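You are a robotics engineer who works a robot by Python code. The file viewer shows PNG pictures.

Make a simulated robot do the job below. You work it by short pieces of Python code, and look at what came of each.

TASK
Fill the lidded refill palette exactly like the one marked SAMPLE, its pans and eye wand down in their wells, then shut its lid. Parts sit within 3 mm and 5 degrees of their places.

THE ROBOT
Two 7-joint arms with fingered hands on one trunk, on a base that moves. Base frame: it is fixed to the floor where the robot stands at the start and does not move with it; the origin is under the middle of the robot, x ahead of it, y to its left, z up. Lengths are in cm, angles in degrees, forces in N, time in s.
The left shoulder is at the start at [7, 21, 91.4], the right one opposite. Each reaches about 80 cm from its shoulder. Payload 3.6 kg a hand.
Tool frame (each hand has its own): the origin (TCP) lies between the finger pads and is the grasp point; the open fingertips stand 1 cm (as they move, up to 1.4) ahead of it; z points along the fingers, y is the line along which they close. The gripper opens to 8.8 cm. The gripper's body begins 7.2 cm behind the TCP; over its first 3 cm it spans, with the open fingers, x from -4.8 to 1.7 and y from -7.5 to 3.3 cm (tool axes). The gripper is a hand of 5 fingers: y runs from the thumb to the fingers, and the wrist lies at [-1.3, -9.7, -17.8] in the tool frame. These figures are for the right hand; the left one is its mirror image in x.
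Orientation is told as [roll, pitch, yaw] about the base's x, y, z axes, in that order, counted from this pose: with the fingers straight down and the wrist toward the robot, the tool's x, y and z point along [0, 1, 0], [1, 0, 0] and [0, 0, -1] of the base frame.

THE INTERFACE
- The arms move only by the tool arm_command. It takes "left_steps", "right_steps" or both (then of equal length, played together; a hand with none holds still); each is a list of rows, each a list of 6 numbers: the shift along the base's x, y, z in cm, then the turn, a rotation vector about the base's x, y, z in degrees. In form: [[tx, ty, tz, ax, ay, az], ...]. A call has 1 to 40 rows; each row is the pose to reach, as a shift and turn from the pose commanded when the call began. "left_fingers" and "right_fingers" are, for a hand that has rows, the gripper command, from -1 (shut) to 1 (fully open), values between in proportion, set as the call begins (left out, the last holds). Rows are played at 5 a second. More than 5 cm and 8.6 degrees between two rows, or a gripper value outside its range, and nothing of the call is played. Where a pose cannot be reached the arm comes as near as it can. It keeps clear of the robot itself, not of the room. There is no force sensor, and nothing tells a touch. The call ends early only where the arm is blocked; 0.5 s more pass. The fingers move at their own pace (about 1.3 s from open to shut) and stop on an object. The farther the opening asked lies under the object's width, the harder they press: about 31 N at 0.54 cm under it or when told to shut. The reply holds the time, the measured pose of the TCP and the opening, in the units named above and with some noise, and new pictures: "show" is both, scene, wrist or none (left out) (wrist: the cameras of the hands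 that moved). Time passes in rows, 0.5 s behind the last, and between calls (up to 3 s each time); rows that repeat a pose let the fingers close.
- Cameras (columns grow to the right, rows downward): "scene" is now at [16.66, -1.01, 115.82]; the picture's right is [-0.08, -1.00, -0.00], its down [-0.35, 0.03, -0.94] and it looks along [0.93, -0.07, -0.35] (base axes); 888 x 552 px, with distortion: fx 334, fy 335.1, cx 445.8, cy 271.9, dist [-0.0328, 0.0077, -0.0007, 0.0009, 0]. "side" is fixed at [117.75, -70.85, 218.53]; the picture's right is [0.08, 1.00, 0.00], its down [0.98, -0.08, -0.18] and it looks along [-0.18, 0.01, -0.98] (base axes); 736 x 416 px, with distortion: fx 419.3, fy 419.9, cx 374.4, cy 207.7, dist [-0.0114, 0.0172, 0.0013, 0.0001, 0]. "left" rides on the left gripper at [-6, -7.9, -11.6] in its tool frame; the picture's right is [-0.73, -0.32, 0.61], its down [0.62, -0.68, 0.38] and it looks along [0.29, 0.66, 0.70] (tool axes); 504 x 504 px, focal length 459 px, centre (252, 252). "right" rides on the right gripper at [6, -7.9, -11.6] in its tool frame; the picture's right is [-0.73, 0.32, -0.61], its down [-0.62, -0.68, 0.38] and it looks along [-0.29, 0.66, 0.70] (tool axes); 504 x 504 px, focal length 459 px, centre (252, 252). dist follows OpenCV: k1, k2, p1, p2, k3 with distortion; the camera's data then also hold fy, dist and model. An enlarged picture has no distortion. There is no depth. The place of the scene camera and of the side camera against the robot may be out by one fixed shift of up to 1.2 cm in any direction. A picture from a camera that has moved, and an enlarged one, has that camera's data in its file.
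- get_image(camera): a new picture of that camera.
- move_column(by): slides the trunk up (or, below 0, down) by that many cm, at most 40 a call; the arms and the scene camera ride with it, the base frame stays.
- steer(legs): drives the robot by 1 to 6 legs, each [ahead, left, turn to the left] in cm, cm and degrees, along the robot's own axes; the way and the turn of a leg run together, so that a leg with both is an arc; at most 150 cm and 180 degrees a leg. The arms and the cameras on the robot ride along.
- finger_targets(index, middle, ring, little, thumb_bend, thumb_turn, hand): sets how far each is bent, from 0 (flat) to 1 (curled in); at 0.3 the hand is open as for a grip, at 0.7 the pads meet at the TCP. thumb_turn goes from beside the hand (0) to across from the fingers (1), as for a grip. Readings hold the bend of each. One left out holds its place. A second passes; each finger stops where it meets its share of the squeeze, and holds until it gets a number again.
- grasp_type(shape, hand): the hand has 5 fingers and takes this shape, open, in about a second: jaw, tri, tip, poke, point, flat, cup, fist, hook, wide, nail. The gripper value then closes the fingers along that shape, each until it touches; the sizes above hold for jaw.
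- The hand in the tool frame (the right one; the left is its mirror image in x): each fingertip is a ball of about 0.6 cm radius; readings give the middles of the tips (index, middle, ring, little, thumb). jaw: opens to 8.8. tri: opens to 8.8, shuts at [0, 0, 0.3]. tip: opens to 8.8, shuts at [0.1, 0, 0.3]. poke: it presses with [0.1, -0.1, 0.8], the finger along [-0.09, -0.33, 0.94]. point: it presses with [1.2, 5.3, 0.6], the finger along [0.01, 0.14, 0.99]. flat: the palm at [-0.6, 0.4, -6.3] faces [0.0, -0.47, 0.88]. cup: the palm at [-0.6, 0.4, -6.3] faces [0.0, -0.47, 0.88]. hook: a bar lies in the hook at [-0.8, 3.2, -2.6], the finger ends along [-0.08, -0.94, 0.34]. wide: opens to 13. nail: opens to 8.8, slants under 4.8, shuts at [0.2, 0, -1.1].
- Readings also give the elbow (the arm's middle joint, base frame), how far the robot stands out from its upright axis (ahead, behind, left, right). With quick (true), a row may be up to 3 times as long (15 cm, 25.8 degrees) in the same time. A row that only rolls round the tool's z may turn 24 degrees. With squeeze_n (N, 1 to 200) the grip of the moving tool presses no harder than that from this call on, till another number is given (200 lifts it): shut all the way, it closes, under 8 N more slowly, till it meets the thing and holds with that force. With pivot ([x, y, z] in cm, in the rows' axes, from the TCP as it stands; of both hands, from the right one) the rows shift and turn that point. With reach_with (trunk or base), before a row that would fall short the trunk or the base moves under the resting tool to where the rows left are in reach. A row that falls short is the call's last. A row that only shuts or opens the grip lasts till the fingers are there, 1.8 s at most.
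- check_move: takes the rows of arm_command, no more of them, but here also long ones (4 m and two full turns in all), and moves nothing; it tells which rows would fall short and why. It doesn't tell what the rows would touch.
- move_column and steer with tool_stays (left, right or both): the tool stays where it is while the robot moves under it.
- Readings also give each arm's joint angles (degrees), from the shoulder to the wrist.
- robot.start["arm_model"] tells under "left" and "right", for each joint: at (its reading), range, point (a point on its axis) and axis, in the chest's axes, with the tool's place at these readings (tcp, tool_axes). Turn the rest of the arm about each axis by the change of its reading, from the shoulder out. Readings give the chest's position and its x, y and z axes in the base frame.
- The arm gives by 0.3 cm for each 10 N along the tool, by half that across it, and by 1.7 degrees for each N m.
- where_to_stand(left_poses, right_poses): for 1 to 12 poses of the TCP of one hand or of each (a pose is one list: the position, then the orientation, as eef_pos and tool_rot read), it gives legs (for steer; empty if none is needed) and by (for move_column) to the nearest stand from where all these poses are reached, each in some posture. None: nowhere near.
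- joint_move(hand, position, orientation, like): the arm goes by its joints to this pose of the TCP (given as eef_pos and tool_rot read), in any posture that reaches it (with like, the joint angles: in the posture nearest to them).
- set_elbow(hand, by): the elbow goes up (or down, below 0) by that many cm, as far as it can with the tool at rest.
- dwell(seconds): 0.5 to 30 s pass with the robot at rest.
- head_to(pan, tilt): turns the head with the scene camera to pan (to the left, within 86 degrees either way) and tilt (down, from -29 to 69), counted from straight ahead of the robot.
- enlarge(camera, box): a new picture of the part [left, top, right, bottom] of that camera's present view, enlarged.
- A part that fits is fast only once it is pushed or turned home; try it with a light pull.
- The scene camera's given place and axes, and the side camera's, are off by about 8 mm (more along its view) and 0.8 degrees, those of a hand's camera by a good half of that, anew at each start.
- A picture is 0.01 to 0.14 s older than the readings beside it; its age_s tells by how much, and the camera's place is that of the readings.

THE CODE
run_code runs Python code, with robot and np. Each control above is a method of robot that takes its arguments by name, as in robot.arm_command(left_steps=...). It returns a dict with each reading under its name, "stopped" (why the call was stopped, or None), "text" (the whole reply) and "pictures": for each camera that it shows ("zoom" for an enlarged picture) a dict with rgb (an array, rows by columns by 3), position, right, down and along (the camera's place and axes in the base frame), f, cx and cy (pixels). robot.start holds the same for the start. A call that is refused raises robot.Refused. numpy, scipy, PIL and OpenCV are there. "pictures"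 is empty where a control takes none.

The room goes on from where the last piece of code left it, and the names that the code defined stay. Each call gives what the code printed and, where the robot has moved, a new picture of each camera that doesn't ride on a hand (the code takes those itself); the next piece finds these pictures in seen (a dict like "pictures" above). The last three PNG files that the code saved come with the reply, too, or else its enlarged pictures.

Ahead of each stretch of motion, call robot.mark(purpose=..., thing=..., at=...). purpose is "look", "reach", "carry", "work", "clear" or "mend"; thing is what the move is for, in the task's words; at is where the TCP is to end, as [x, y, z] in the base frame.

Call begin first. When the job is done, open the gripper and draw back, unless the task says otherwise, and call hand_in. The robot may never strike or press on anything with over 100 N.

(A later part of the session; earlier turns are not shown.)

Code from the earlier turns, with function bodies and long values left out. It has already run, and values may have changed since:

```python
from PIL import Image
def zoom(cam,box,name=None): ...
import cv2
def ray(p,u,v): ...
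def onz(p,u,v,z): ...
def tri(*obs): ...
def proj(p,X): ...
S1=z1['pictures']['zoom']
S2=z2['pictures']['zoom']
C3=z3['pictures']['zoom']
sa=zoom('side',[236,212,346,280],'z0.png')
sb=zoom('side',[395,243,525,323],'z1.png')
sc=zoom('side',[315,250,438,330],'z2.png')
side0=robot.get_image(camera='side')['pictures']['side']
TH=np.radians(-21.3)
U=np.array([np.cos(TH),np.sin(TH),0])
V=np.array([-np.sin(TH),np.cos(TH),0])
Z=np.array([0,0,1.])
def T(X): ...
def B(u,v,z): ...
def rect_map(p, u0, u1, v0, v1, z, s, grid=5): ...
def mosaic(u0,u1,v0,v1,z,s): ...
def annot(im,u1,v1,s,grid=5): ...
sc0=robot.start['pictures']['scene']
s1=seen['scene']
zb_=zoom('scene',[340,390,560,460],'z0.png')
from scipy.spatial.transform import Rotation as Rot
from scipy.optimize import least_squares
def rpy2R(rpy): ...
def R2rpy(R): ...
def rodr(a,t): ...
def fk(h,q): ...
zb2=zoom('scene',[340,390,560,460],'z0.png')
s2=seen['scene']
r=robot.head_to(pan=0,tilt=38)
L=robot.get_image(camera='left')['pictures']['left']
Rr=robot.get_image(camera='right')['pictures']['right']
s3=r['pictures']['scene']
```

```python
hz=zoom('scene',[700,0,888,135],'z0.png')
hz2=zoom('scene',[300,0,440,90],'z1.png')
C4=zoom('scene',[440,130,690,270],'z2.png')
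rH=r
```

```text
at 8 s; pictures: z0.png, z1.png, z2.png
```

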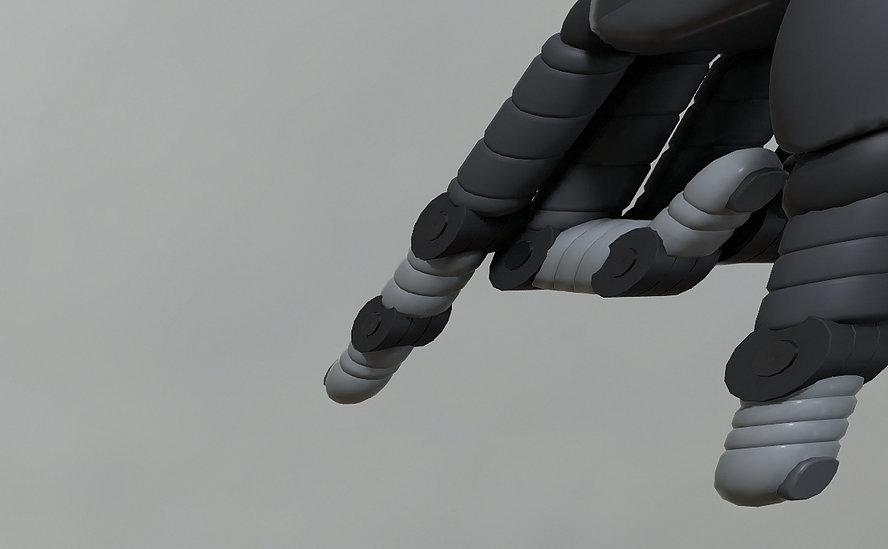

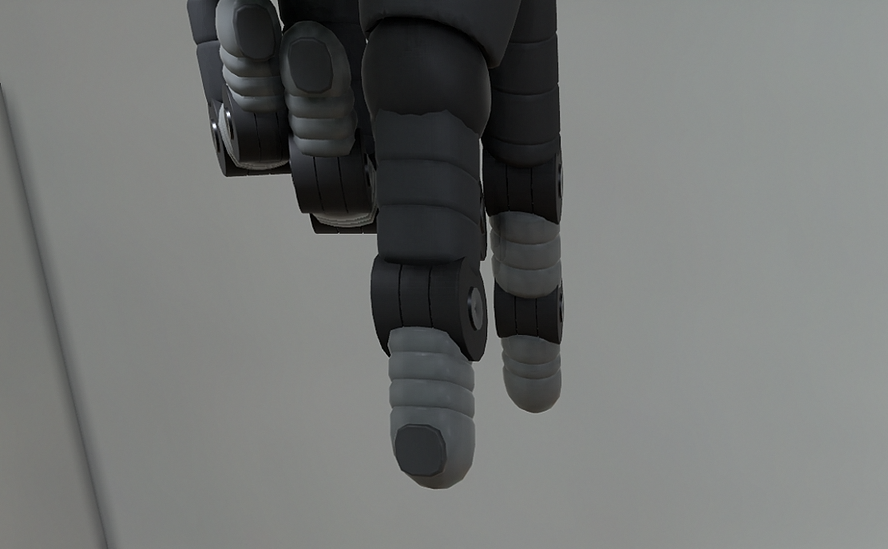

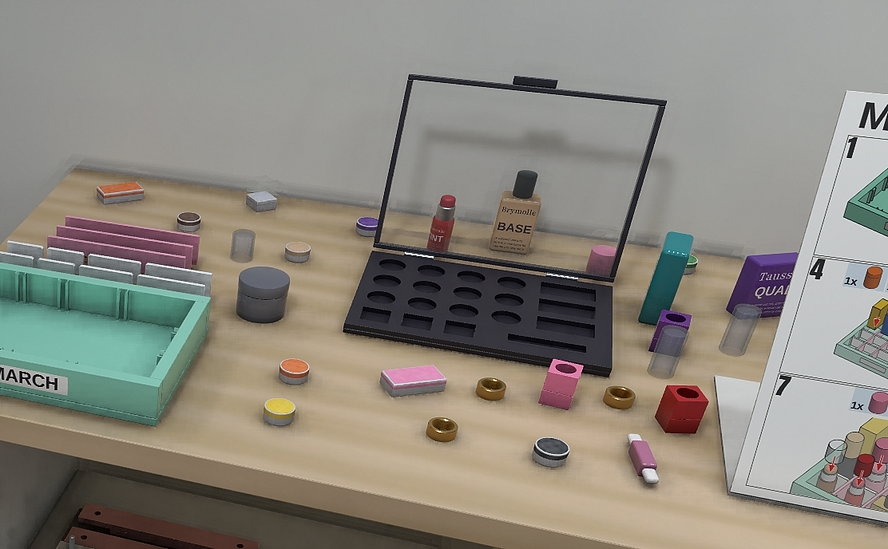

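```python
def toolplane(p,u,v,pos,R,x):
    o,d=ray(p,u,v);o=R.T@(o-pos);d=R.T@d
    return o+d*(x-o[0])/d[0]
pos=np.array(rH['right_eef_pos']);R=rpy2R(rH['right_tool_rot'])
tips=np.array(rH['right_fingertips']);print(proj(hz,pos+tips@R.T))
# shift camera so that both tips agree
obs=np.array([[357,377],[772,468]])
def res(d):
    q={**hz,'position':hz['position']+d};return np.r_[(proj(q,pos+tips[[0,4]]@R.T)-obs).ravel(),d*3]
d=least_squares(res,np.zeros(3)).x;print(d,res(d));hq={**hz,'position':hz['position']+d}
for n,u,v,x in [('idx tip',357,377,0),('idx dip',400,322,0.1),('idx pip',465,224,0.2),('idx mcp',610,20,0.4),('mid pip',545,258,-1.2),('mid dip',660,262,-1),('mid tip',742,187,-0.83),('th tip',772,468,0),('th ip',822,357,0),('th mcp',850,170,0)]:
    print(n,toolplane(hq,u,v,pos,R,x))
pos=np.array(rH['left_eef_pos']);R=rpy2R(rH['left_tool_rot']);tips=np.array(rH['left_fingertips'])
for k,w in [(0,58),(4,84)]:
    X=pos+R@tips[k];print('tip width',w/hz2['f']*((X-hz2['position'])@hz2['along']),proj(hz2,X))
for n,a,b in [('teal box top',(680,238),(207,250)),('purple cube',(675,317),(211,199)),('jar',(264,277),(494,235)),('clear',(243,233),(506,331)),('lipstick',(448,199),(351,352)),('base bottle',(526,174),(294,370)),('pink cyl',(603,250),(226,317)),('pink cube',(566,368),(303,124)),('red cube',(685,392),(236,98)),('clear2',(672,330),(225,163)),('clear3',(746,310),(166,199)),('purple box',(760,256),(145,255)),('pink div',(199,238),(543,306)),('grey div',(212,274),(533,218)),('tray',(210,296),(528,195)),('tab',(536,79),(327,364)),('lid TL',(410,76),(429,389)),('lid TR',(666,102),(227,330)),('pal FL',(345,324),(431,206)),('pal FR',(612,368),(261,155)),('orange',(294,367),(469,140))]:
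    X,e=tri((C4,*a),(S2,*b));print(n,T(X),e,T(onz(S2,*b,X[2])))
```

```text
[[333.82 386.89]
 [704.79 191.18]
 [809.31 154.94]
 [887.12 119.29]
 [742.29 477.78]]
[-0.08  0.51 -0.17] [-0.82  1.5   0.53 -1.11 -0.23  1.52 -0.51]
idx tip [0.   4.7  0.21]
idx dip [ 0.1   4.25 -1.02]
idx pip [ 0.2   3.87 -3.  ]
idx mcp [ 0.4   2.95 -6.54]
mid pip [-1.2   2.98 -2.43]
mid dip [-1.    0.28 -2.62]
mid tip [-0.83 -0.51 -3.94]
th tip [ 0.   -5.04  0.12]
th ip [ 0.   -4.55 -1.64]
th mcp [ 0.   -2.9  -4.33]
tip width 1.1525591536348285 [[487.82 383.87]]
tip width 1.329243054590904 [[380.48 449.61]]
teal box top [133.15 -13.7   88.48] [1.0, 1.0] [133.34 -12.72  88.48]
purple cube [126.63 -14.55  83.58] [0.97, 0.97] [126.83 -13.59  83.58]
jar [120.86  22.05  83.77] [0.62, 0.62] [120.85  22.7   83.77]
clear [132.15  26.54  82.94] [0.58, 0.58] [132.14  27.16  82.94]
lipstick [140.12   7.2   86.53] [0.73, 0.73] [140.19   7.94  86.53]
base bottle [144.02   0.38  88.79] [0.89, 0.89] [144.14   1.29  88.79]
pink cyl [140.52  -8.59  83.28] [0.91, 0.91] [140.67  -7.69  83.28]
pink cube [113.74  -5.5   83.32] [0.93, 0.93] [113.88  -4.58  83.32]
red cube [112.89 -14.85  83.39] [0.87, 0.87] [113.08 -13.99  83.39]
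clear2 [121.74 -13.95  84.53] [0.8, 0.8] [121.9  -13.17  84.53]
clear3 [128.32 -20.21  84.53] [1.0, 1.0] [128.55 -19.24  84.53]
purple box [135.86 -21.07  86.75] [1.21, 1.21] [136.14 -19.9   86.75]
pink div [127.8   30.21  83.58] [0.52, 0.52] [127.78  30.77  83.58]
grey div [117.45  26.27  84.78] [0.39, 0.39] [117.42  26.68  84.78]
tray [114.6   25.52  83.86] [0.23, 0.23] [114.59  25.76  83.86]
tab [141.68   1.88  98.93] [0.86, 0.86] [141.77   2.75  98.93]
lid TL [141.12  13.64  98.17] [0.91, 0.91] [141.16  14.59  98.17]
lid TR [141.29  -9.85  98.18] [0.95, 0.95] [141.45  -8.91  98.18]
pal FL [119.22  13.81  81.17] [0.9, 0.9] [119.25  14.74  81.17]
pal FR [118.99  -9.66  81.38] [1.06, 1.06] [119.19  -8.62  81.38]
orange [109.28  16.72  81.19] [0.81, 0.81] [109.28  17.57  81.19]
at 8 s; pictures: none, as the robot has not moved
```

```python
def base_pose(r):
    c=np.array(r['chest position']);ax=np.array(r['chest axes'])[0]
    return c[0]-0.25*ax[0],c[1]-0.25*ax[1],np.degrees(np.arctan2(ax[1],ax[0]))
def leg_to(r,u,v,hd=0.):
    x,y,h=base_pose(r);X=B(u,v,0);dth=np.degrees(TH)+hd-h
    h=np.radians(h);d=np.array([[np.cos(h),np.sin(h)],[-np.sin(h),np.cos(h)]])@(X[:2]-[x,y])
    t=np.radians(dth)
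    M=np.eye(2) if abs(t)<1e-4 else np.array([[np.sin(t),-(1-np.cos(t))],[1-np.cos(t),np.sin(t)]])/t
    a=np.linalg.solve(M,d);return [round(float(a[0]),2),round(float(a[1]),2),round(float(dth),2)]
leg=leg_to(rH,69,4);print(leg)
robot.mark(purpose='reach',thing='refill palette and its pans',at=B(116,-28,128.4).round(1).tolist())
r=robot.steer(legs=[leg])
print(r['text']);x,y,h=base_pose(r);print(T([x,y,0]),h)
```

```text
[68.94, -8.76, -21.3]
time_s: 12.5
left_eef_pos: [121.14, -35.25, 130.13]
left_tool_rot: [0.1, 0.1, -22.1]
left_width: 8.58
left_shape: tip
left_bend: [0.31, 0.93, 0.95, 0.96, 0.3, 0.97]
left_fingertips: [[0.0, 4.89, 0.29], [0.82, -0.27, -4.02], [2.03, -0.58, -4.76], [2.99, -0.72, -5.25], [0.05, -5.02, 0.19]]
left_joint angles: [143.6, 16.4, -113.2, 64.5, 112.5, -81.0, 43.1]
left_elbow: [100.14, -6.02, 136.8]
right_eef_pos: [97.68, -68.67, 128.36]
right_tool_rot: [0.1, 0.0, -22.1]
right_width: 8.59
right_shape: tip
right_bend: [0.31, 0.93, 0.95, 0.96, 0.3, 0.97]
right_fingertips: [[-0.06, 4.77, 0.26], [-0.83, -0.27, -4.03], [-2.07, -0.57, -4.62], [-2.96, -0.68, -5.17], [-0.05, -5.0, 0.11]]
right_joint angles: [167.0, 52.5, -133.1, 90.8, 113.2, -81.0, 27.6]
right_elbow: [62.12, -67.19, 132.78]
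trunk travel left (down, up): [-67.0, 27.0]
robot x, y, heading: [66.19, -21.67, -22.0]
stands out: [61.7, 26.7, 34.8, 51.8]
chest position: [66.17, -21.69, 113.46]
chest axes: [[0.9263, -0.3767, -0.0014], [0.3767, 0.9263, 0.0007], [0.001, -0.0011, 1.0]]
head pan, tilt: [0.0, 37.9]
[69.28  3.83  0.  ] -22.13018442277735
at 12 s; pictures: scene, side
```

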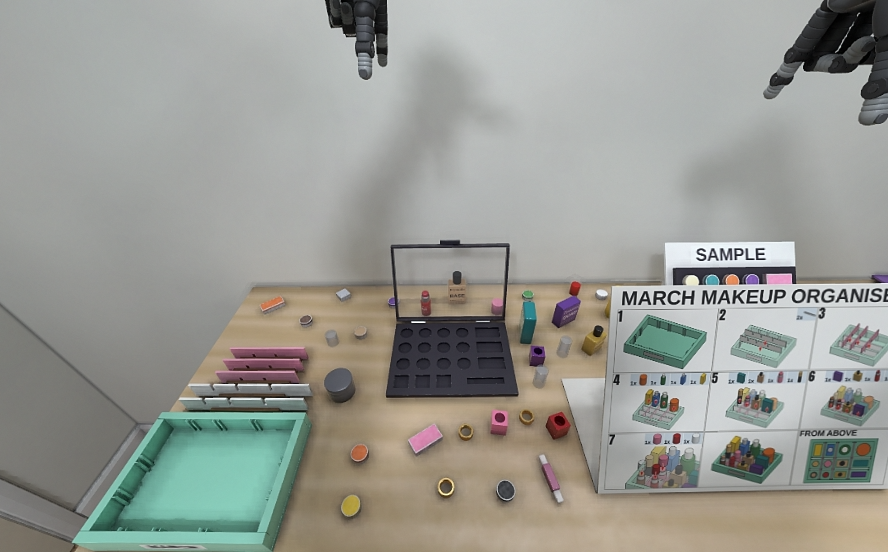

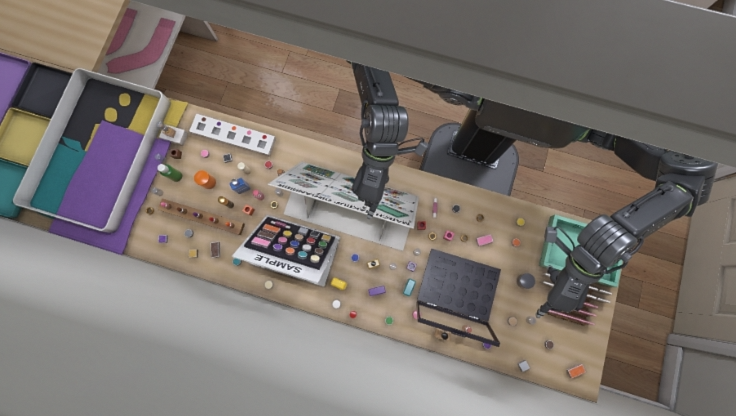

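```python
rA0=r
D1=zoom('scene',[378,310,526,402],'z0.png')
D2=zoom('scene',[325,405,580,530],'z1.png')
D3=zoom('side',[340,55,600,215],'z2.png')
```

```text
at 12 s; pictures: z0.png, z1.png, z2.png
```

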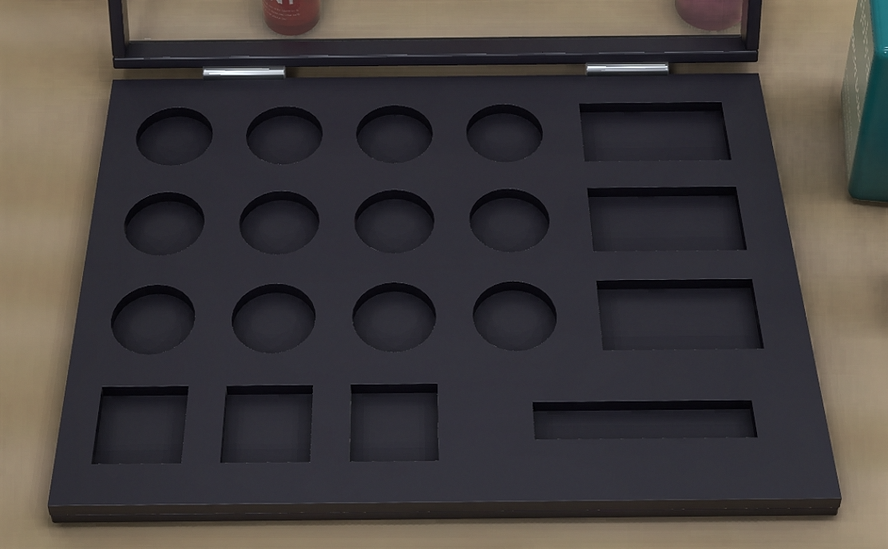

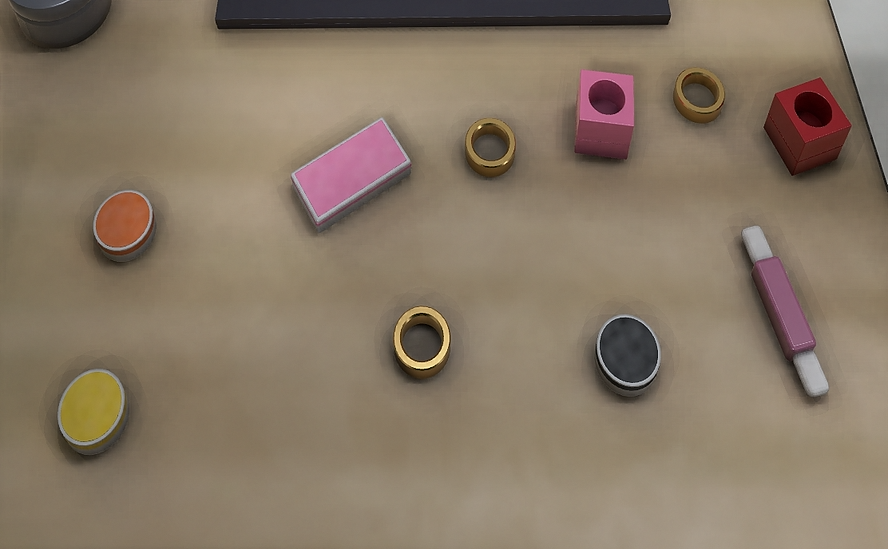

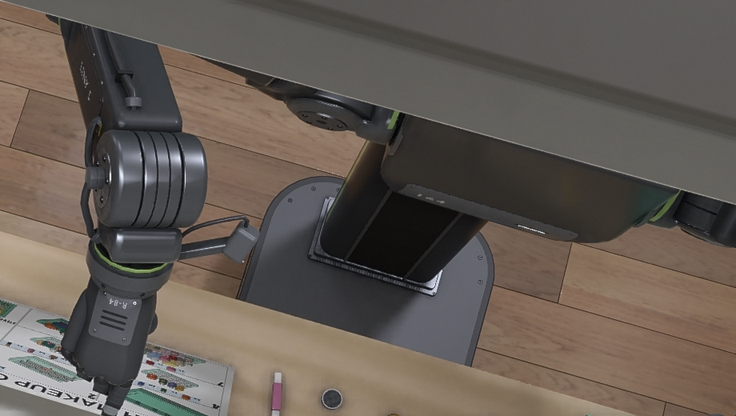

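```python
from scipy.ndimage import map_coordinates, gaussian_filter
print('column front',T(onz(D3,375,278,25)),T(onz(D3,310,258,25)),T(onz(D3,437,295,25)),'base sides',T(onz(D3,245,280,25)),T(onz(D3,475,355,25)))
print('chest',[T(onz(D3,480,222,z)) for z in (100,110,120)])
for nm,p,pts in [('D1',D1,[(50,503),(841,499),(757,73),(113,80)]),('sb',sb,[(581,137),(219,28),(145,297),(515,406)])]:
    print(nm,np.array([T(onz(p,*q,81.2)) for q in pts]))
for q in [(175,136),(504,133),(153,319),(514,316),(102,386),(189,386),(181,462),(92,463),(351,384),(438,460),(580,104),(722,103),(731,159),(597,281),(764,348),(533,402),(752,401),(757,437),(535,438)]:
    print(q,T(onz(D1,*q,81.2)))
for n,a,b in [('yellow',(93,407),(480,90)),('orange',(124,220),(469,140)),('black',(628,352),(321,57))]:
    print(n,T(onz(D2,*a,81.2)),T(tri((D2,*a),(S2,*b))[0]),T(tri((D2,*a),(C3,*{'yellow':(158,423),'orange':(173,382),'black':(541,452)}[n]))[0]))
W1=zoom('scene',[520,448,590,508],'z0.png')
W2=zoom('side',[265,212,305,236],'z1.png')
```

```text
column front [66.97  5.59 25.  ] [66.68 -6.88 25.  ] [66.87 17.32 25.  ] base sides [ 74.18 -17.29  25.  ] [75.88 26.61 25.  ]
chest [array([ 83.66,   4.27, 100.  ]), array([ 88.03,   1.95, 110.  ]), array([ 92.4 ,  -0.37, 120.  ])]
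D1 [[118.21  13.81  81.2 ]
 [117.98  -9.67  81.2 ]
 [135.21  -9.83  81.2 ]
 [135.23  13.68  81.2 ]]
sb [[119.3   14.77  81.2 ]
 [119.19  -8.6   81.2 ]
 [136.42  -8.63  81.2 ]
 [136.25  14.71  81.2 ]]
(175, 136) [132.51  11.21  81.2 ]
(504, 133) [132.46  -0.43  81.2 ]
(153, 319) [124.73  11.32  81.2 ]
(514, 316) [124.67  -0.34  81.2 ]
(102, 386) [122.23  12.7   81.2 ]
(189, 386) [122.19   9.98  81.2 ]
(181, 462) [119.52  10.03  81.2 ]
(92, 463) [119.53  12.71  81.2 ]
(351, 384) [122.19   4.91  81.2 ]
(438, 460) [119.47   2.26  81.2 ]
(580, 104) [133.8   -3.23  81.2 ]
(722, 103) [133.76  -8.35  81.2 ]
(731, 159) [131.14  -8.29  81.2 ]
(597, 281) [126.01  -3.14  81.2 ]
(764, 348) [123.32  -8.22  81.2 ]
(533, 402) [121.45  -0.74  81.2 ]
(752, 401) [121.38  -7.54  81.2 ]
(757, 437) [120.11  -7.5   81.2 ]
(535, 438) [120.18  -0.72  81.2 ]
yellow [101.13  16.54  81.2 ] [101.79  17.5   79.3 ] [101.04  16.16  81.44]
orange [108.25  16.67  81.2 ] [108.99  17.52  79.72] [108.08  16.25  81.54]
black [102.73  -5.05  81.2 ] [103.43  -4.68  80.01] [102.63  -5.43  81.45]
at 12 s; pictures: z0.png, z1.png
```

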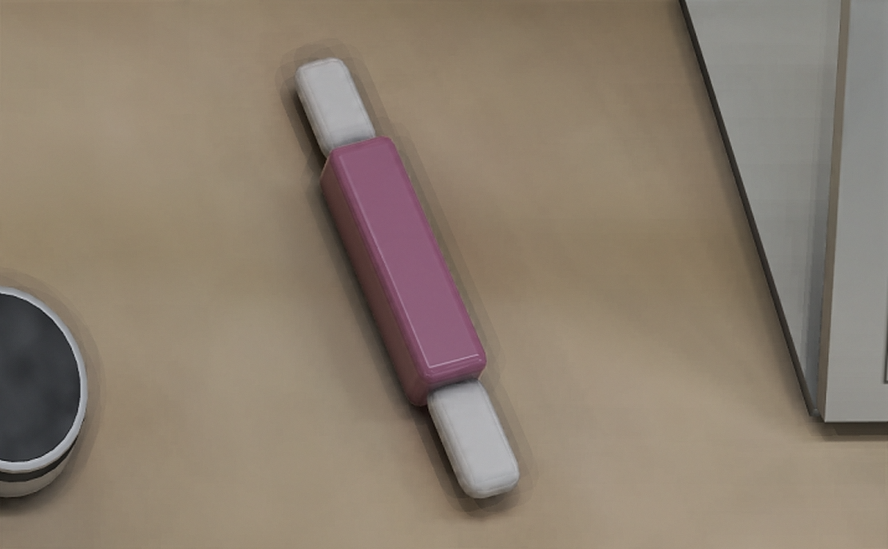

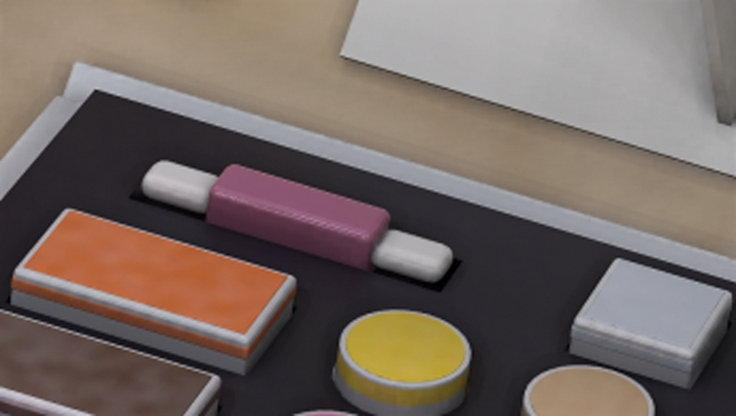

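```python
def circ(c,rad,n=48):
    a=np.arange(n)*2*np.pi/n
    P=np.stack([c[0]+rad*np.cos(a),c[1]+rad*np.sin(a),np.full(n,float(c[2]))],1)
    N=np.stack([np.cos(a),np.sin(a),0*a],1);return P,N
def rect(c,a,b,step=0.2,m=0.15):
    P=[];N=[]
    for s in(-1,1):
        for t in np.linspace(-1,1,max(3,int(round(b/0.2 if step is None else step))))if False else np.linspace(-1,1,10):
            P.append([c[0]+s*a/2,c[1]+t*(b/2-m),c[2]]);N.append([s,0,0])
            P.append([c[0]+t*(a/2-m),c[1]+s*b/2,c[2]]);N.append([0,s,0])
    return np.array(P,float),np.array(N,float)
def imnormals(p,P,N,Tn):
    q=proj(p,P);t=proj(p,P+0.01*Tn)-q;t/=np.linalg.norm(t,axis=1)[:,None]
    n=np.stack([t[:,1],-t[:,0]],1);s=np.sign(((proj(p,P+0.01*N)-q)*n).sum(1));return q,n*s[:,None],t
def edges(p,q,n,t,rad,pol=0,sig=0.9,log=True):
    key=('_f',sig,log)
    if key not in p:
        im=p['rgb'].astype(np.float32)
        if log: im=np.log(im+25)*80
        p[key]=np.stack([gaussian_filter(im[...,k],sig) for k in range(3)],-1)
    im=p[key];H,W=im.shape[:2];s=np.arange(-rad-1,rad+1.01,0.25)
    prof=0
    for o in(-1.5,-.75,0,.75,1.5):
        xy=q[:,None,:]+s[None,:,None]*n[:,None,:]+o*t[:,None,:]
        prof=prof+np.stack([map_coordinates(im[...,k],[xy[...,1],xy[...,0]],order=1,mode='nearest') for k in range(3)],-1)/5
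    g=(prof[:,4:]-prof[:,:-4]);ss=s[2:-2]
    pol=np.broadcast_to(pol,(len(q),))
    G=np.where(pol[:,None]==0,np.linalg.norm(g,axis=2),pol[:,None]*g.sum(2)/1.73)
    Gw=G*(1-0.3*(ss/(rad+.5))**2)
    i=np.argmax(Gw,1);i=np.clip(i,1,len(ss)-2);k=np.arange(len(q))
    a,b,c=G[k,i-1],G[k,i],G[k,i+1];den=a-2*b+c
    off=ss[i]+np.where(den<-1e-6,np.clip(0.5*(a-c)/np.minimum(den,-1e-6),-1,1),0)*0.25
    ok=(np.abs(off)<rad)&(q[:,0]>3)&(q[:,0]<W-4)&(q[:,1]>3)&(q[:,1]<H-4)
    return q+off[:,None]*n,b*ok
def draw(p,sets,name=None,sc=1):
    im=p['rgb'].copy()
    if sc!=1: im=cv2.resize(im,None,fx=sc,fy=sc,interpolation=cv2.INTER_CUBIC)
    for q,col in sets:
        for a in np.atleast_2d(q):
            if np.all(np.abs(a)<1e4): cv2.circle(im,tuple(np.round(((a+.5)*sc-.5)*8).astype(int)),8,col,-1,cv2.LINE_AA,3)
    if name: Image.fromarray(im).save(name)
    return im
RT=np.stack([U,V,Z],1)  # table axes in base
def Rz(a): return Rot.from_euler('z',a,degrees=True).as_matrix()
# palette model: origin at middle of round-well grid (row index 1.5), x=depth, y=left
def palmodel(g,outer=True):
    pit,d,sq,ra,rb,ry,wa,wb,wy,wx,ox0,ox1,oy0,oy1=g
    S=[]
    for i in range(1,4):
        for j in range(4): S.append(circ([(i-1.5)*pit,(1.5-j)*pit,0],d/2,32))
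        S.append(rect([(i-1.5)*pit,ry,0],ra,rb))
    for j in range(3): S.append(rect([-1.5*pit,(1.5-j)*pit,0],sq,sq))
    S.append(rect([wx,wy,0],wa,wb))
    if outer: S.append(rect([(ox0+ox1)/2,(oy0+oy1)/2,0],ox1-ox0,oy1-oy0,m=1))
    return np.vstack([s[0] for s in S]),np.vstack([s[1] for s in S])
g0=np.array([3.89,2.68,2.68,2.68,5.1,-11.16,1.27,6.8,-9.6,-5.83,-8.5,8.6,-15.2,8.3])
def fitpal_free(p,x0,g0):
    x=np.r_[x0,0,0,g0[1:]]
    def mod(x):
        P,N=palmodel(np.r_[g0[0],x[6:]]);R=RT@Rz(x[3])@Rot.from_rotvec(np.radians([x[4],x[5],0])).as_matrix()
        return P@R.T+B(*x[:3]),N@R.T,np.cross([0,0,1],N)@R.T
    for rad in(6,3,2):
        q,n,t=imnormals(p,*mod(x));e,w=edges(p,q,n,t,rad);ok=w>2.5
        x=least_squares(lambda x:((proj(p,mod(x)[0])-e)*n).sum(1)[ok],x,loss='cauchy',f_scale=0.4).x
    rs=((proj(p,mod(x)[0])-e)*n).sum(1)[ok];print(ok.sum(),len(ok),np.median(abs(rs)))
    return x,proj(p,mod(x)[0]),e[ok]
np.set_printoptions(precision=3)
x,q,e=fitpal_free(D1,[126.65,5.45,81.2,-0.4],g0);print(x);draw(D1,[(e,(0,255,0))],'z0.png')
x2,q,e=fitpal_free(sb,[127.75,6.45,81.2,0],g0);print(x2);draw(sb,[(e,(0,255,0))],'z1.png')
```

```text
700 704 0.1137496009045001
[126.608   5.471  81.278  -0.623  -0.541   0.019   2.694   2.704   2.696   5.107 -11.12    1.305   6.778  -9.622  -5.834  -8.58    8.593 -15.203   8.322]
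699 704 0.09250072037491305
[127.715   6.537  80.8    -0.274  -0.072  -0.37    2.754   2.757   2.795   5.176 -11.119   1.393   6.818  -9.61   -5.826  -8.562   8.569 -15.181   8.335]
at 12 s; pictures: z0.png, z1.png
```

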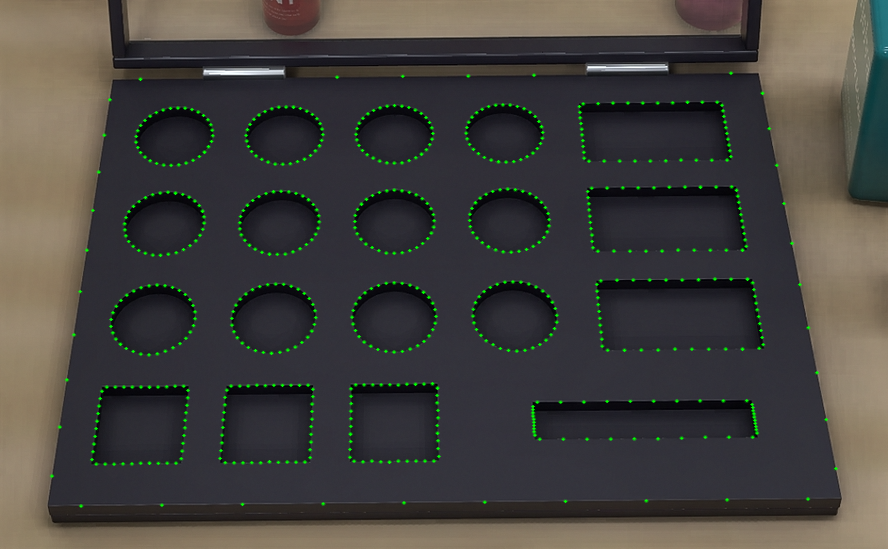

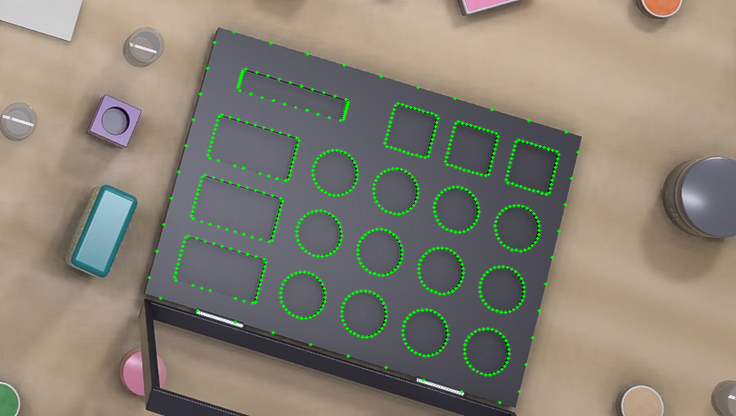

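```python
Y1=zoom('scene',[318,484,386,526],'z0.png')
Y2=zoom('scene',[392,418,460,460],'z1.png')
def fitcirc_z(p,c,rad,z,pol=0,rads=(8,3,2),a0=0,a1=360):
    x=np.r_[c[:2],rad]
    def mod(x):
        P,N=circ([x[0],x[1],z],x[2],72);a=np.arange(72)*5;k=((a-a0)%360)<=(a1-a0);P,N=P[k],N[k]
        return P@RT.T,N@RT.T,np.cross([0,0,1],N)@RT.T
    for rd in rads:
        q,n,t=imnormals(p,*mod(x));e,w=edges(p,q,n,t,rd,pol);ok=w>2.5
        x=least_squares(lambda x:((proj(p,mod(x)[0])-e)*n).sum(1)[ok],x,loss='cauchy',f_scale=0.4).x
    return x,e[ok]
x,e=fitcirc_z(Y1,[101.13,16.54],1.1,81.2,rads=(5,3,2));print(x)
x2,e2=fitcirc_z(Y1,x,1.25,81.2,pol=-1,rads=(5,3,2));print(x2)
draw(Y1,[(e,(0,255,0)),(e2,(255,0,0))],'z0.png')
for q in [(384,119),(411,160),(318,224),(291,177)]: print(T(onz(D2,*q,81.2)))
for q in [(322,58),(495,497),(330,150),(395,138),(485,365),(425,378)]: print(T(onz(W1,*q,81.0)))
```

```text
[101.153  16.625   1.184]
[101.151  16.619   1.298]
[112.698   5.091  81.2  ]
[110.722   3.812  81.2  ]
[107.944   7.981  81.2  ]
[110.028   9.341  81.2  ]
[107.65  -11.405  81.   ]
[101.097 -12.516  81.   ]
[106.164 -11.178  81.   ]
[106.337 -12.332  81.   ]
[102.913 -12.883  81.   ]
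[102.744 -11.866  81.   ]
at 12 s; pictures: z1.png, z0.png
```

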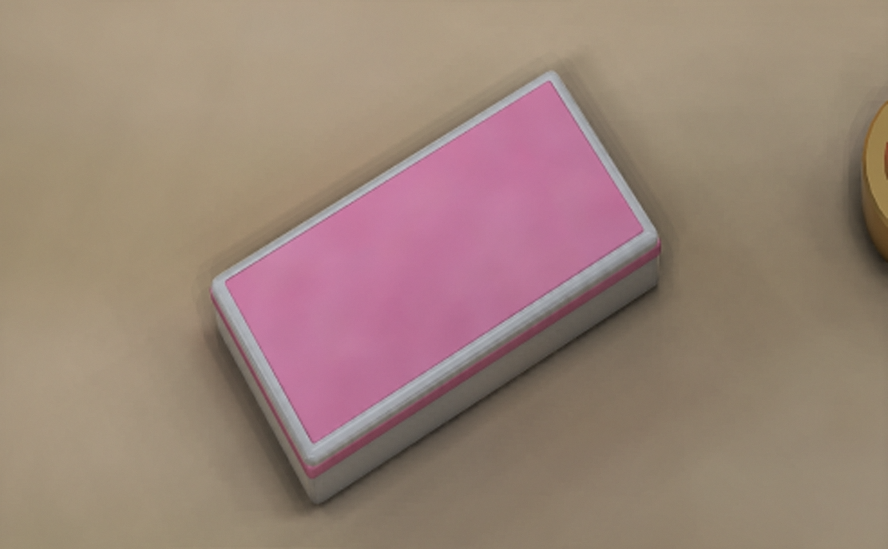

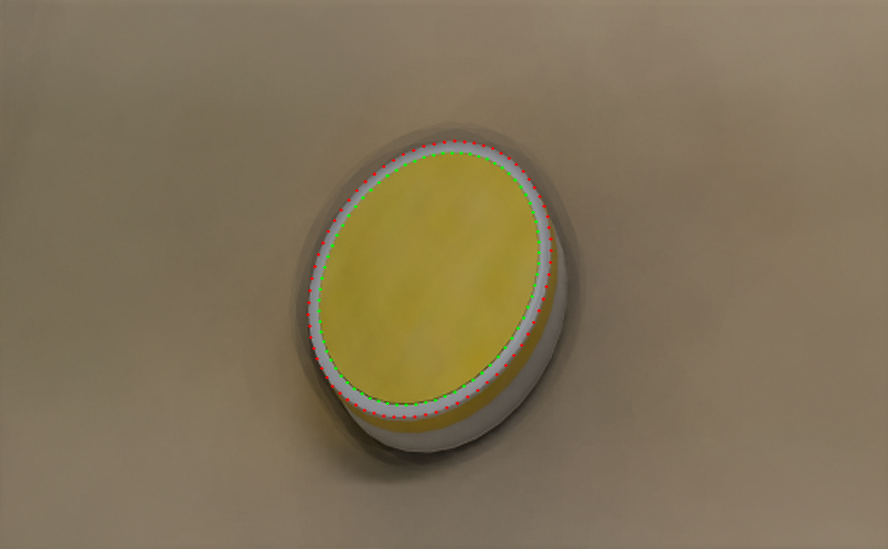

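```python
np.set_printoptions(precision=4)
for i in range(5):
    g=robot.get_image(camera='right');p=g['pictures']['right'];print(p['position'],p['right'],p['down'],p['along'],[k for k in g if k not in('pictures','text')][:4])
print(g['text'])
L=robot.get_image(camera='left')['pictures']['left']
Image.fromarray(np.hstack([L['rgb'],p['rgb']])).save('h.png')
z=robot.enlarge(camera='right',box=[200,200,300,300]);print(z['text'],{k:(v if k!='rgb' else v.shape) for k,v in z['pictures']['zoom'].items()})
ck=robot.check_move(right_steps=[[0,20,-10,0,0,20],[0,40,-30,0,0,40]]);print(ck)
```

```text
[ 92.63 -60.37 140.04] [ 0.0253 -0.7958  0.605 ] [-0.8664 -0.3194 -0.3839] [ 0.4988 -0.5144 -0.6976] ['stopped', 'taken']
[ 92.63 -60.37 140.04] [ 0.0253 -0.7958  0.605 ] [-0.8664 -0.3194 -0.3839] [ 0.4988 -0.5144 -0.6976] ['stopped', 'taken']
[ 92.63 -60.37 140.04] [ 0.0253 -0.7958  0.605 ] [-0.8664 -0.3194 -0.3839] [ 0.4988 -0.5144 -0.6976] ['stopped', 'taken']
[ 92.63 -60.37 140.04] [ 0.0253 -0.7958  0.605 ] [-0.8664 -0.3194 -0.3839] [ 0.4988 -0.5144 -0.6976] ['stopped', 'taken']
[ 92.63 -60.37 140.04] [ 0.0253 -0.7958  0.605 ] [-0.8664 -0.3194 -0.3839] [ 0.4988 -0.5144 -0.6976] ['stopped', 'taken']
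taken
5.04 times; it has an f, cx and cy of its own {'position': array([ 92.63, -60.37, 140.04]), 'right': array([ 0.0253, -0.7958,  0.605 ]), 'down': array([-0.8664, -0.3194, -0.3839]), 'along': array([ 0.4988, -0.5144, -0.6976]), 'f': 2313.4, 'cx': 262.1, 'cy': 262.1, 'age_s': 0.095, 'rgb': (504, 504, 3)}
{'stopped': None, 'text': 'every row is in reach\nright fingertips at the last pose, as now bent (base frame): [[102.3, -27.2, 98.2], [97.6, -29.5, 102.4], [97.8, -30.8, 103.0], [97.9, -31.7, 103.6], [92.9, -30.2, 98.3]]', 'every row is in reach': '', 'right fingertips at the last pose, as now bent (base frame)': [[102.3, -27.2, 98.2], [97.6, -29.5, 102.4], [97.8, -30.8, 103.0], [97.9, -31.7, 103.6], [92.9, -30.2, 98.3]], 'pictures': {}}
at 12 s; pictures: scene, side, h.png
```

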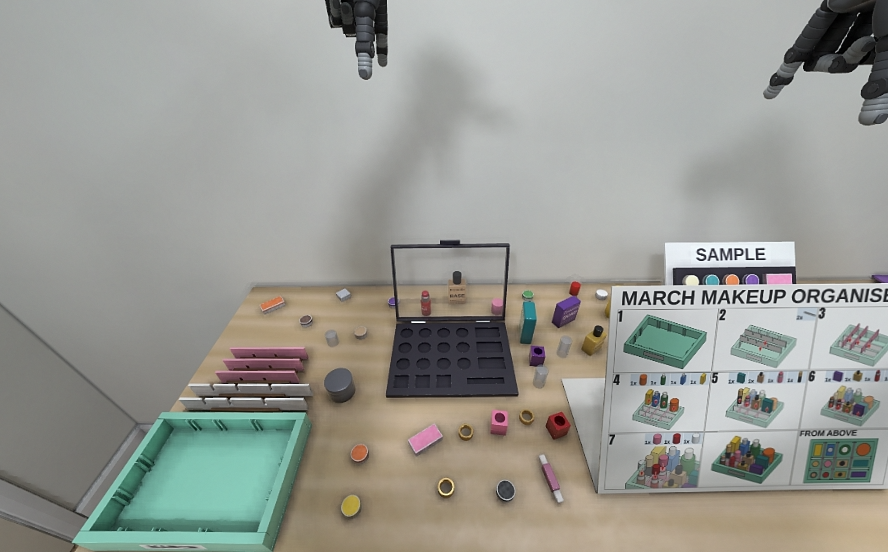

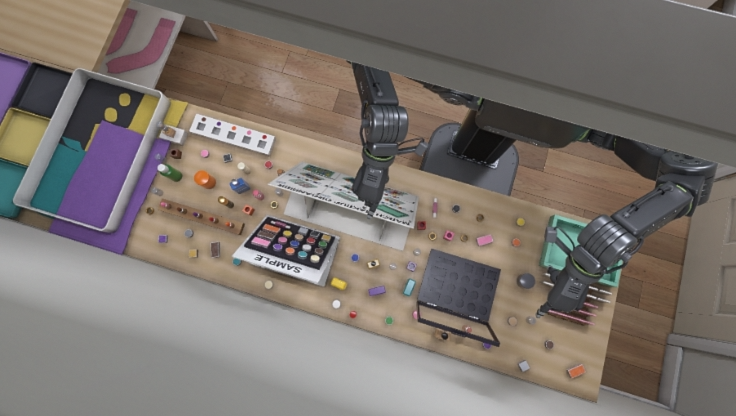

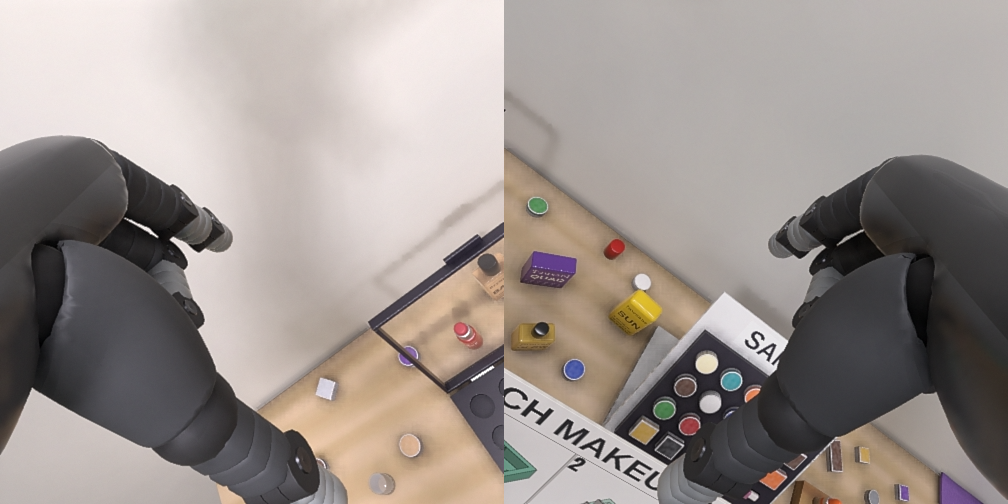

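```python
np.set_printoptions(precision=2)
E1=zoom('right',[0,170,230,400],'z0.png')
E2=zoom('right',[110,310,300,500],'z1.png')
E3=zoom('scene',[500,228,830,368],'z2.png')
E4=zoom('right',[290,400,440,504])
```

```text
at 12 s; pictures: z0.png, z1.png, z2.png
```

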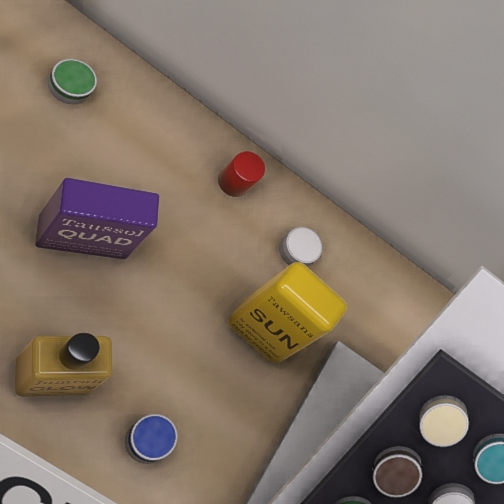

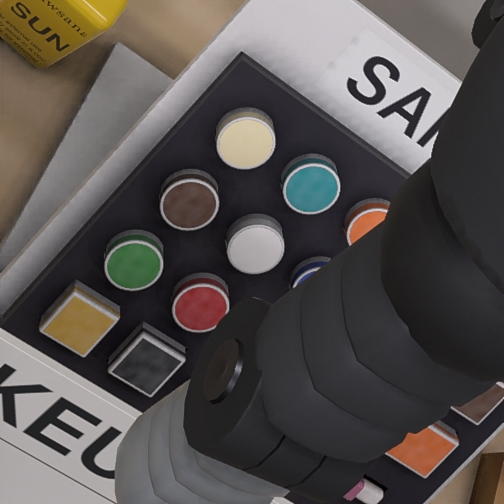

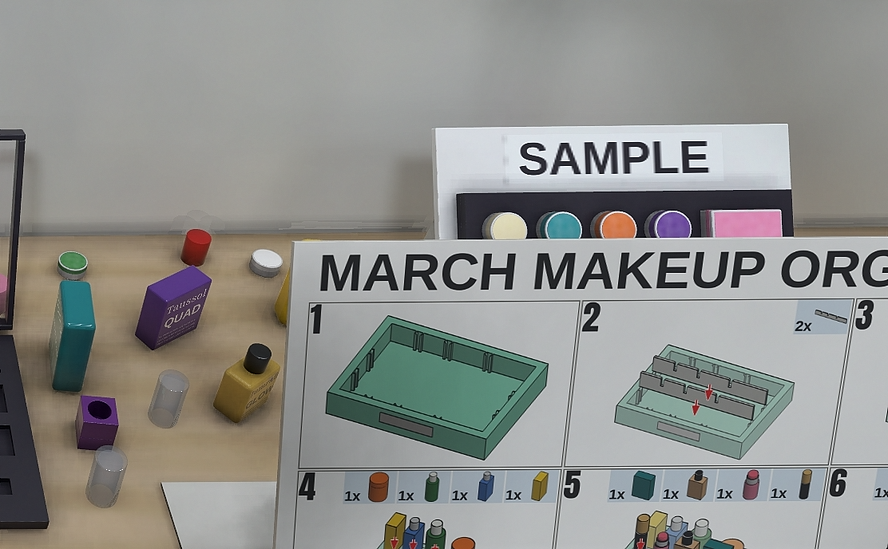

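```python
OFF=np.array([-1.05,-0.95,0])  # side-camera coordinates -> scene-camera coordinates near the palette
for n,obs in [('board TL',[(E3,436,127),(S1,502,360),(E1,484,267)]),('board TR',[(E3,789,124),(S1,125,246)]),('sample BL top',[(E3,457,193),(sa,542,349),(E2,241,52)]),
 ('yellow box',[(E1,313,296),(sc,171,173)]),('gold cap',[(E1,83,348),(E3,259,353),(sc,351,69)]),('purple box R',[(E1,158,210),(E3,200,272),(sc,329,221)]),('red',[(E1,248,165),(E3,198,236),(sc,245,336)]),('green',[(E1,74,77),(E3,72,261),(sc,434,367)]),('white',[(E1,304,244),(E3,266,258),(sc,158,281)]),('blue',[(E1,154,437),(sc,256,39)]),('teal top',[(E3,76,288),(sc,540,193)]),('card TL',[(E3,292,241),(side0,413,228)])]:
    X,e=tri(*obs);print(n,T(X),e,[T(onz(*o,X[2])) for o in obs])
print('green',T(tri((E1,74,77),(E3,72,261))[0]),'white',T(tri((E1,304,244),(E3,266,258))[0]))
print('wall foot',T(onz(E1,300,178,80)),T(onz(E3,130,232,80)))
```

```text
board TL [138.91 -39.    99.05] [0.91, 0.77, 0.43] [array([138.94, -40.13,  99.05]), array([139.52, -38.53,  99.05]), array([138.52, -38.61,  99.05])]
board TR [138.78 -64.8   99.45] [1.09, 1.09] [array([138.32, -65.95,  99.45]), array([139.56, -64.01,  99.45])]
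sample BL top [135.36 -40.14  95.59] [0.84, 0.71, 0.44] [array([135.35, -41.16,  95.59]), array([135.95, -39.75,  95.59]), array([135.  , -39.74,  95.59])]
yellow box [138.38 -34.14  86.43] [0.25, 0.25] [array([138.33, -34.38,  86.43]), array([138.44, -33.89,  86.43])]
gold cap [128.84 -25.89  85.89] [0.42, 0.8, 0.81] [array([128.46, -25.66,  85.89]), array([128.68, -26.71,  85.89]), array([129.48, -25.39,  85.89])]
purple box R [137.9  -24.54  85.63] [0.46, 0.77, 0.73] [array([137.45, -24.3 ,  85.63]), array([137.87, -25.36,  85.63]), array([138.46, -24.08,  85.63])]
red [145.87 -27.46  82.77] [0.6, 0.94, 0.78] [array([145.36, -27.03,  82.77]), array([145.85, -28.47,  82.77]), array([146.49, -27.  ,  82.77])]
green [144.53 -15.92  81.04] [0.58, 0.86, 0.74] [array([144.  , -15.58,  81.04]), array([144.51, -16.81,  81.04]), array([145.1 , -15.46,  81.04])]
white [144.38 -33.57  81.35] [0.54, 0.94, 0.78] [array([143.94, -33.14,  81.35]), array([144.3 , -34.58,  81.35]), array([145.  , -33.11,  81.35])]
blue [129.01 -32.08  78.92] [0.26, 0.26] [array([128.95, -32.33,  78.92]), array([129.07, -31.83,  78.92])]
teal top [133.16 -13.13  88.67] [0.46, 0.46] [array([132.94, -13.54,  88.67]), array([133.34, -12.71,  88.67])]
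card TL [117.99 -17.94 106.27] [0.54, 0.54] [array([117.73, -18.41, 106.27]), array([118.29, -17.48, 106.27])]
green [142.63 -15.96  82.97] white [142.42 -32.99  83.36]
wall foot [148.87 -30.62  80.  ] [149.81 -23.75  80.  ]
at 12 s; pictures: none, as the robot has not moved
```

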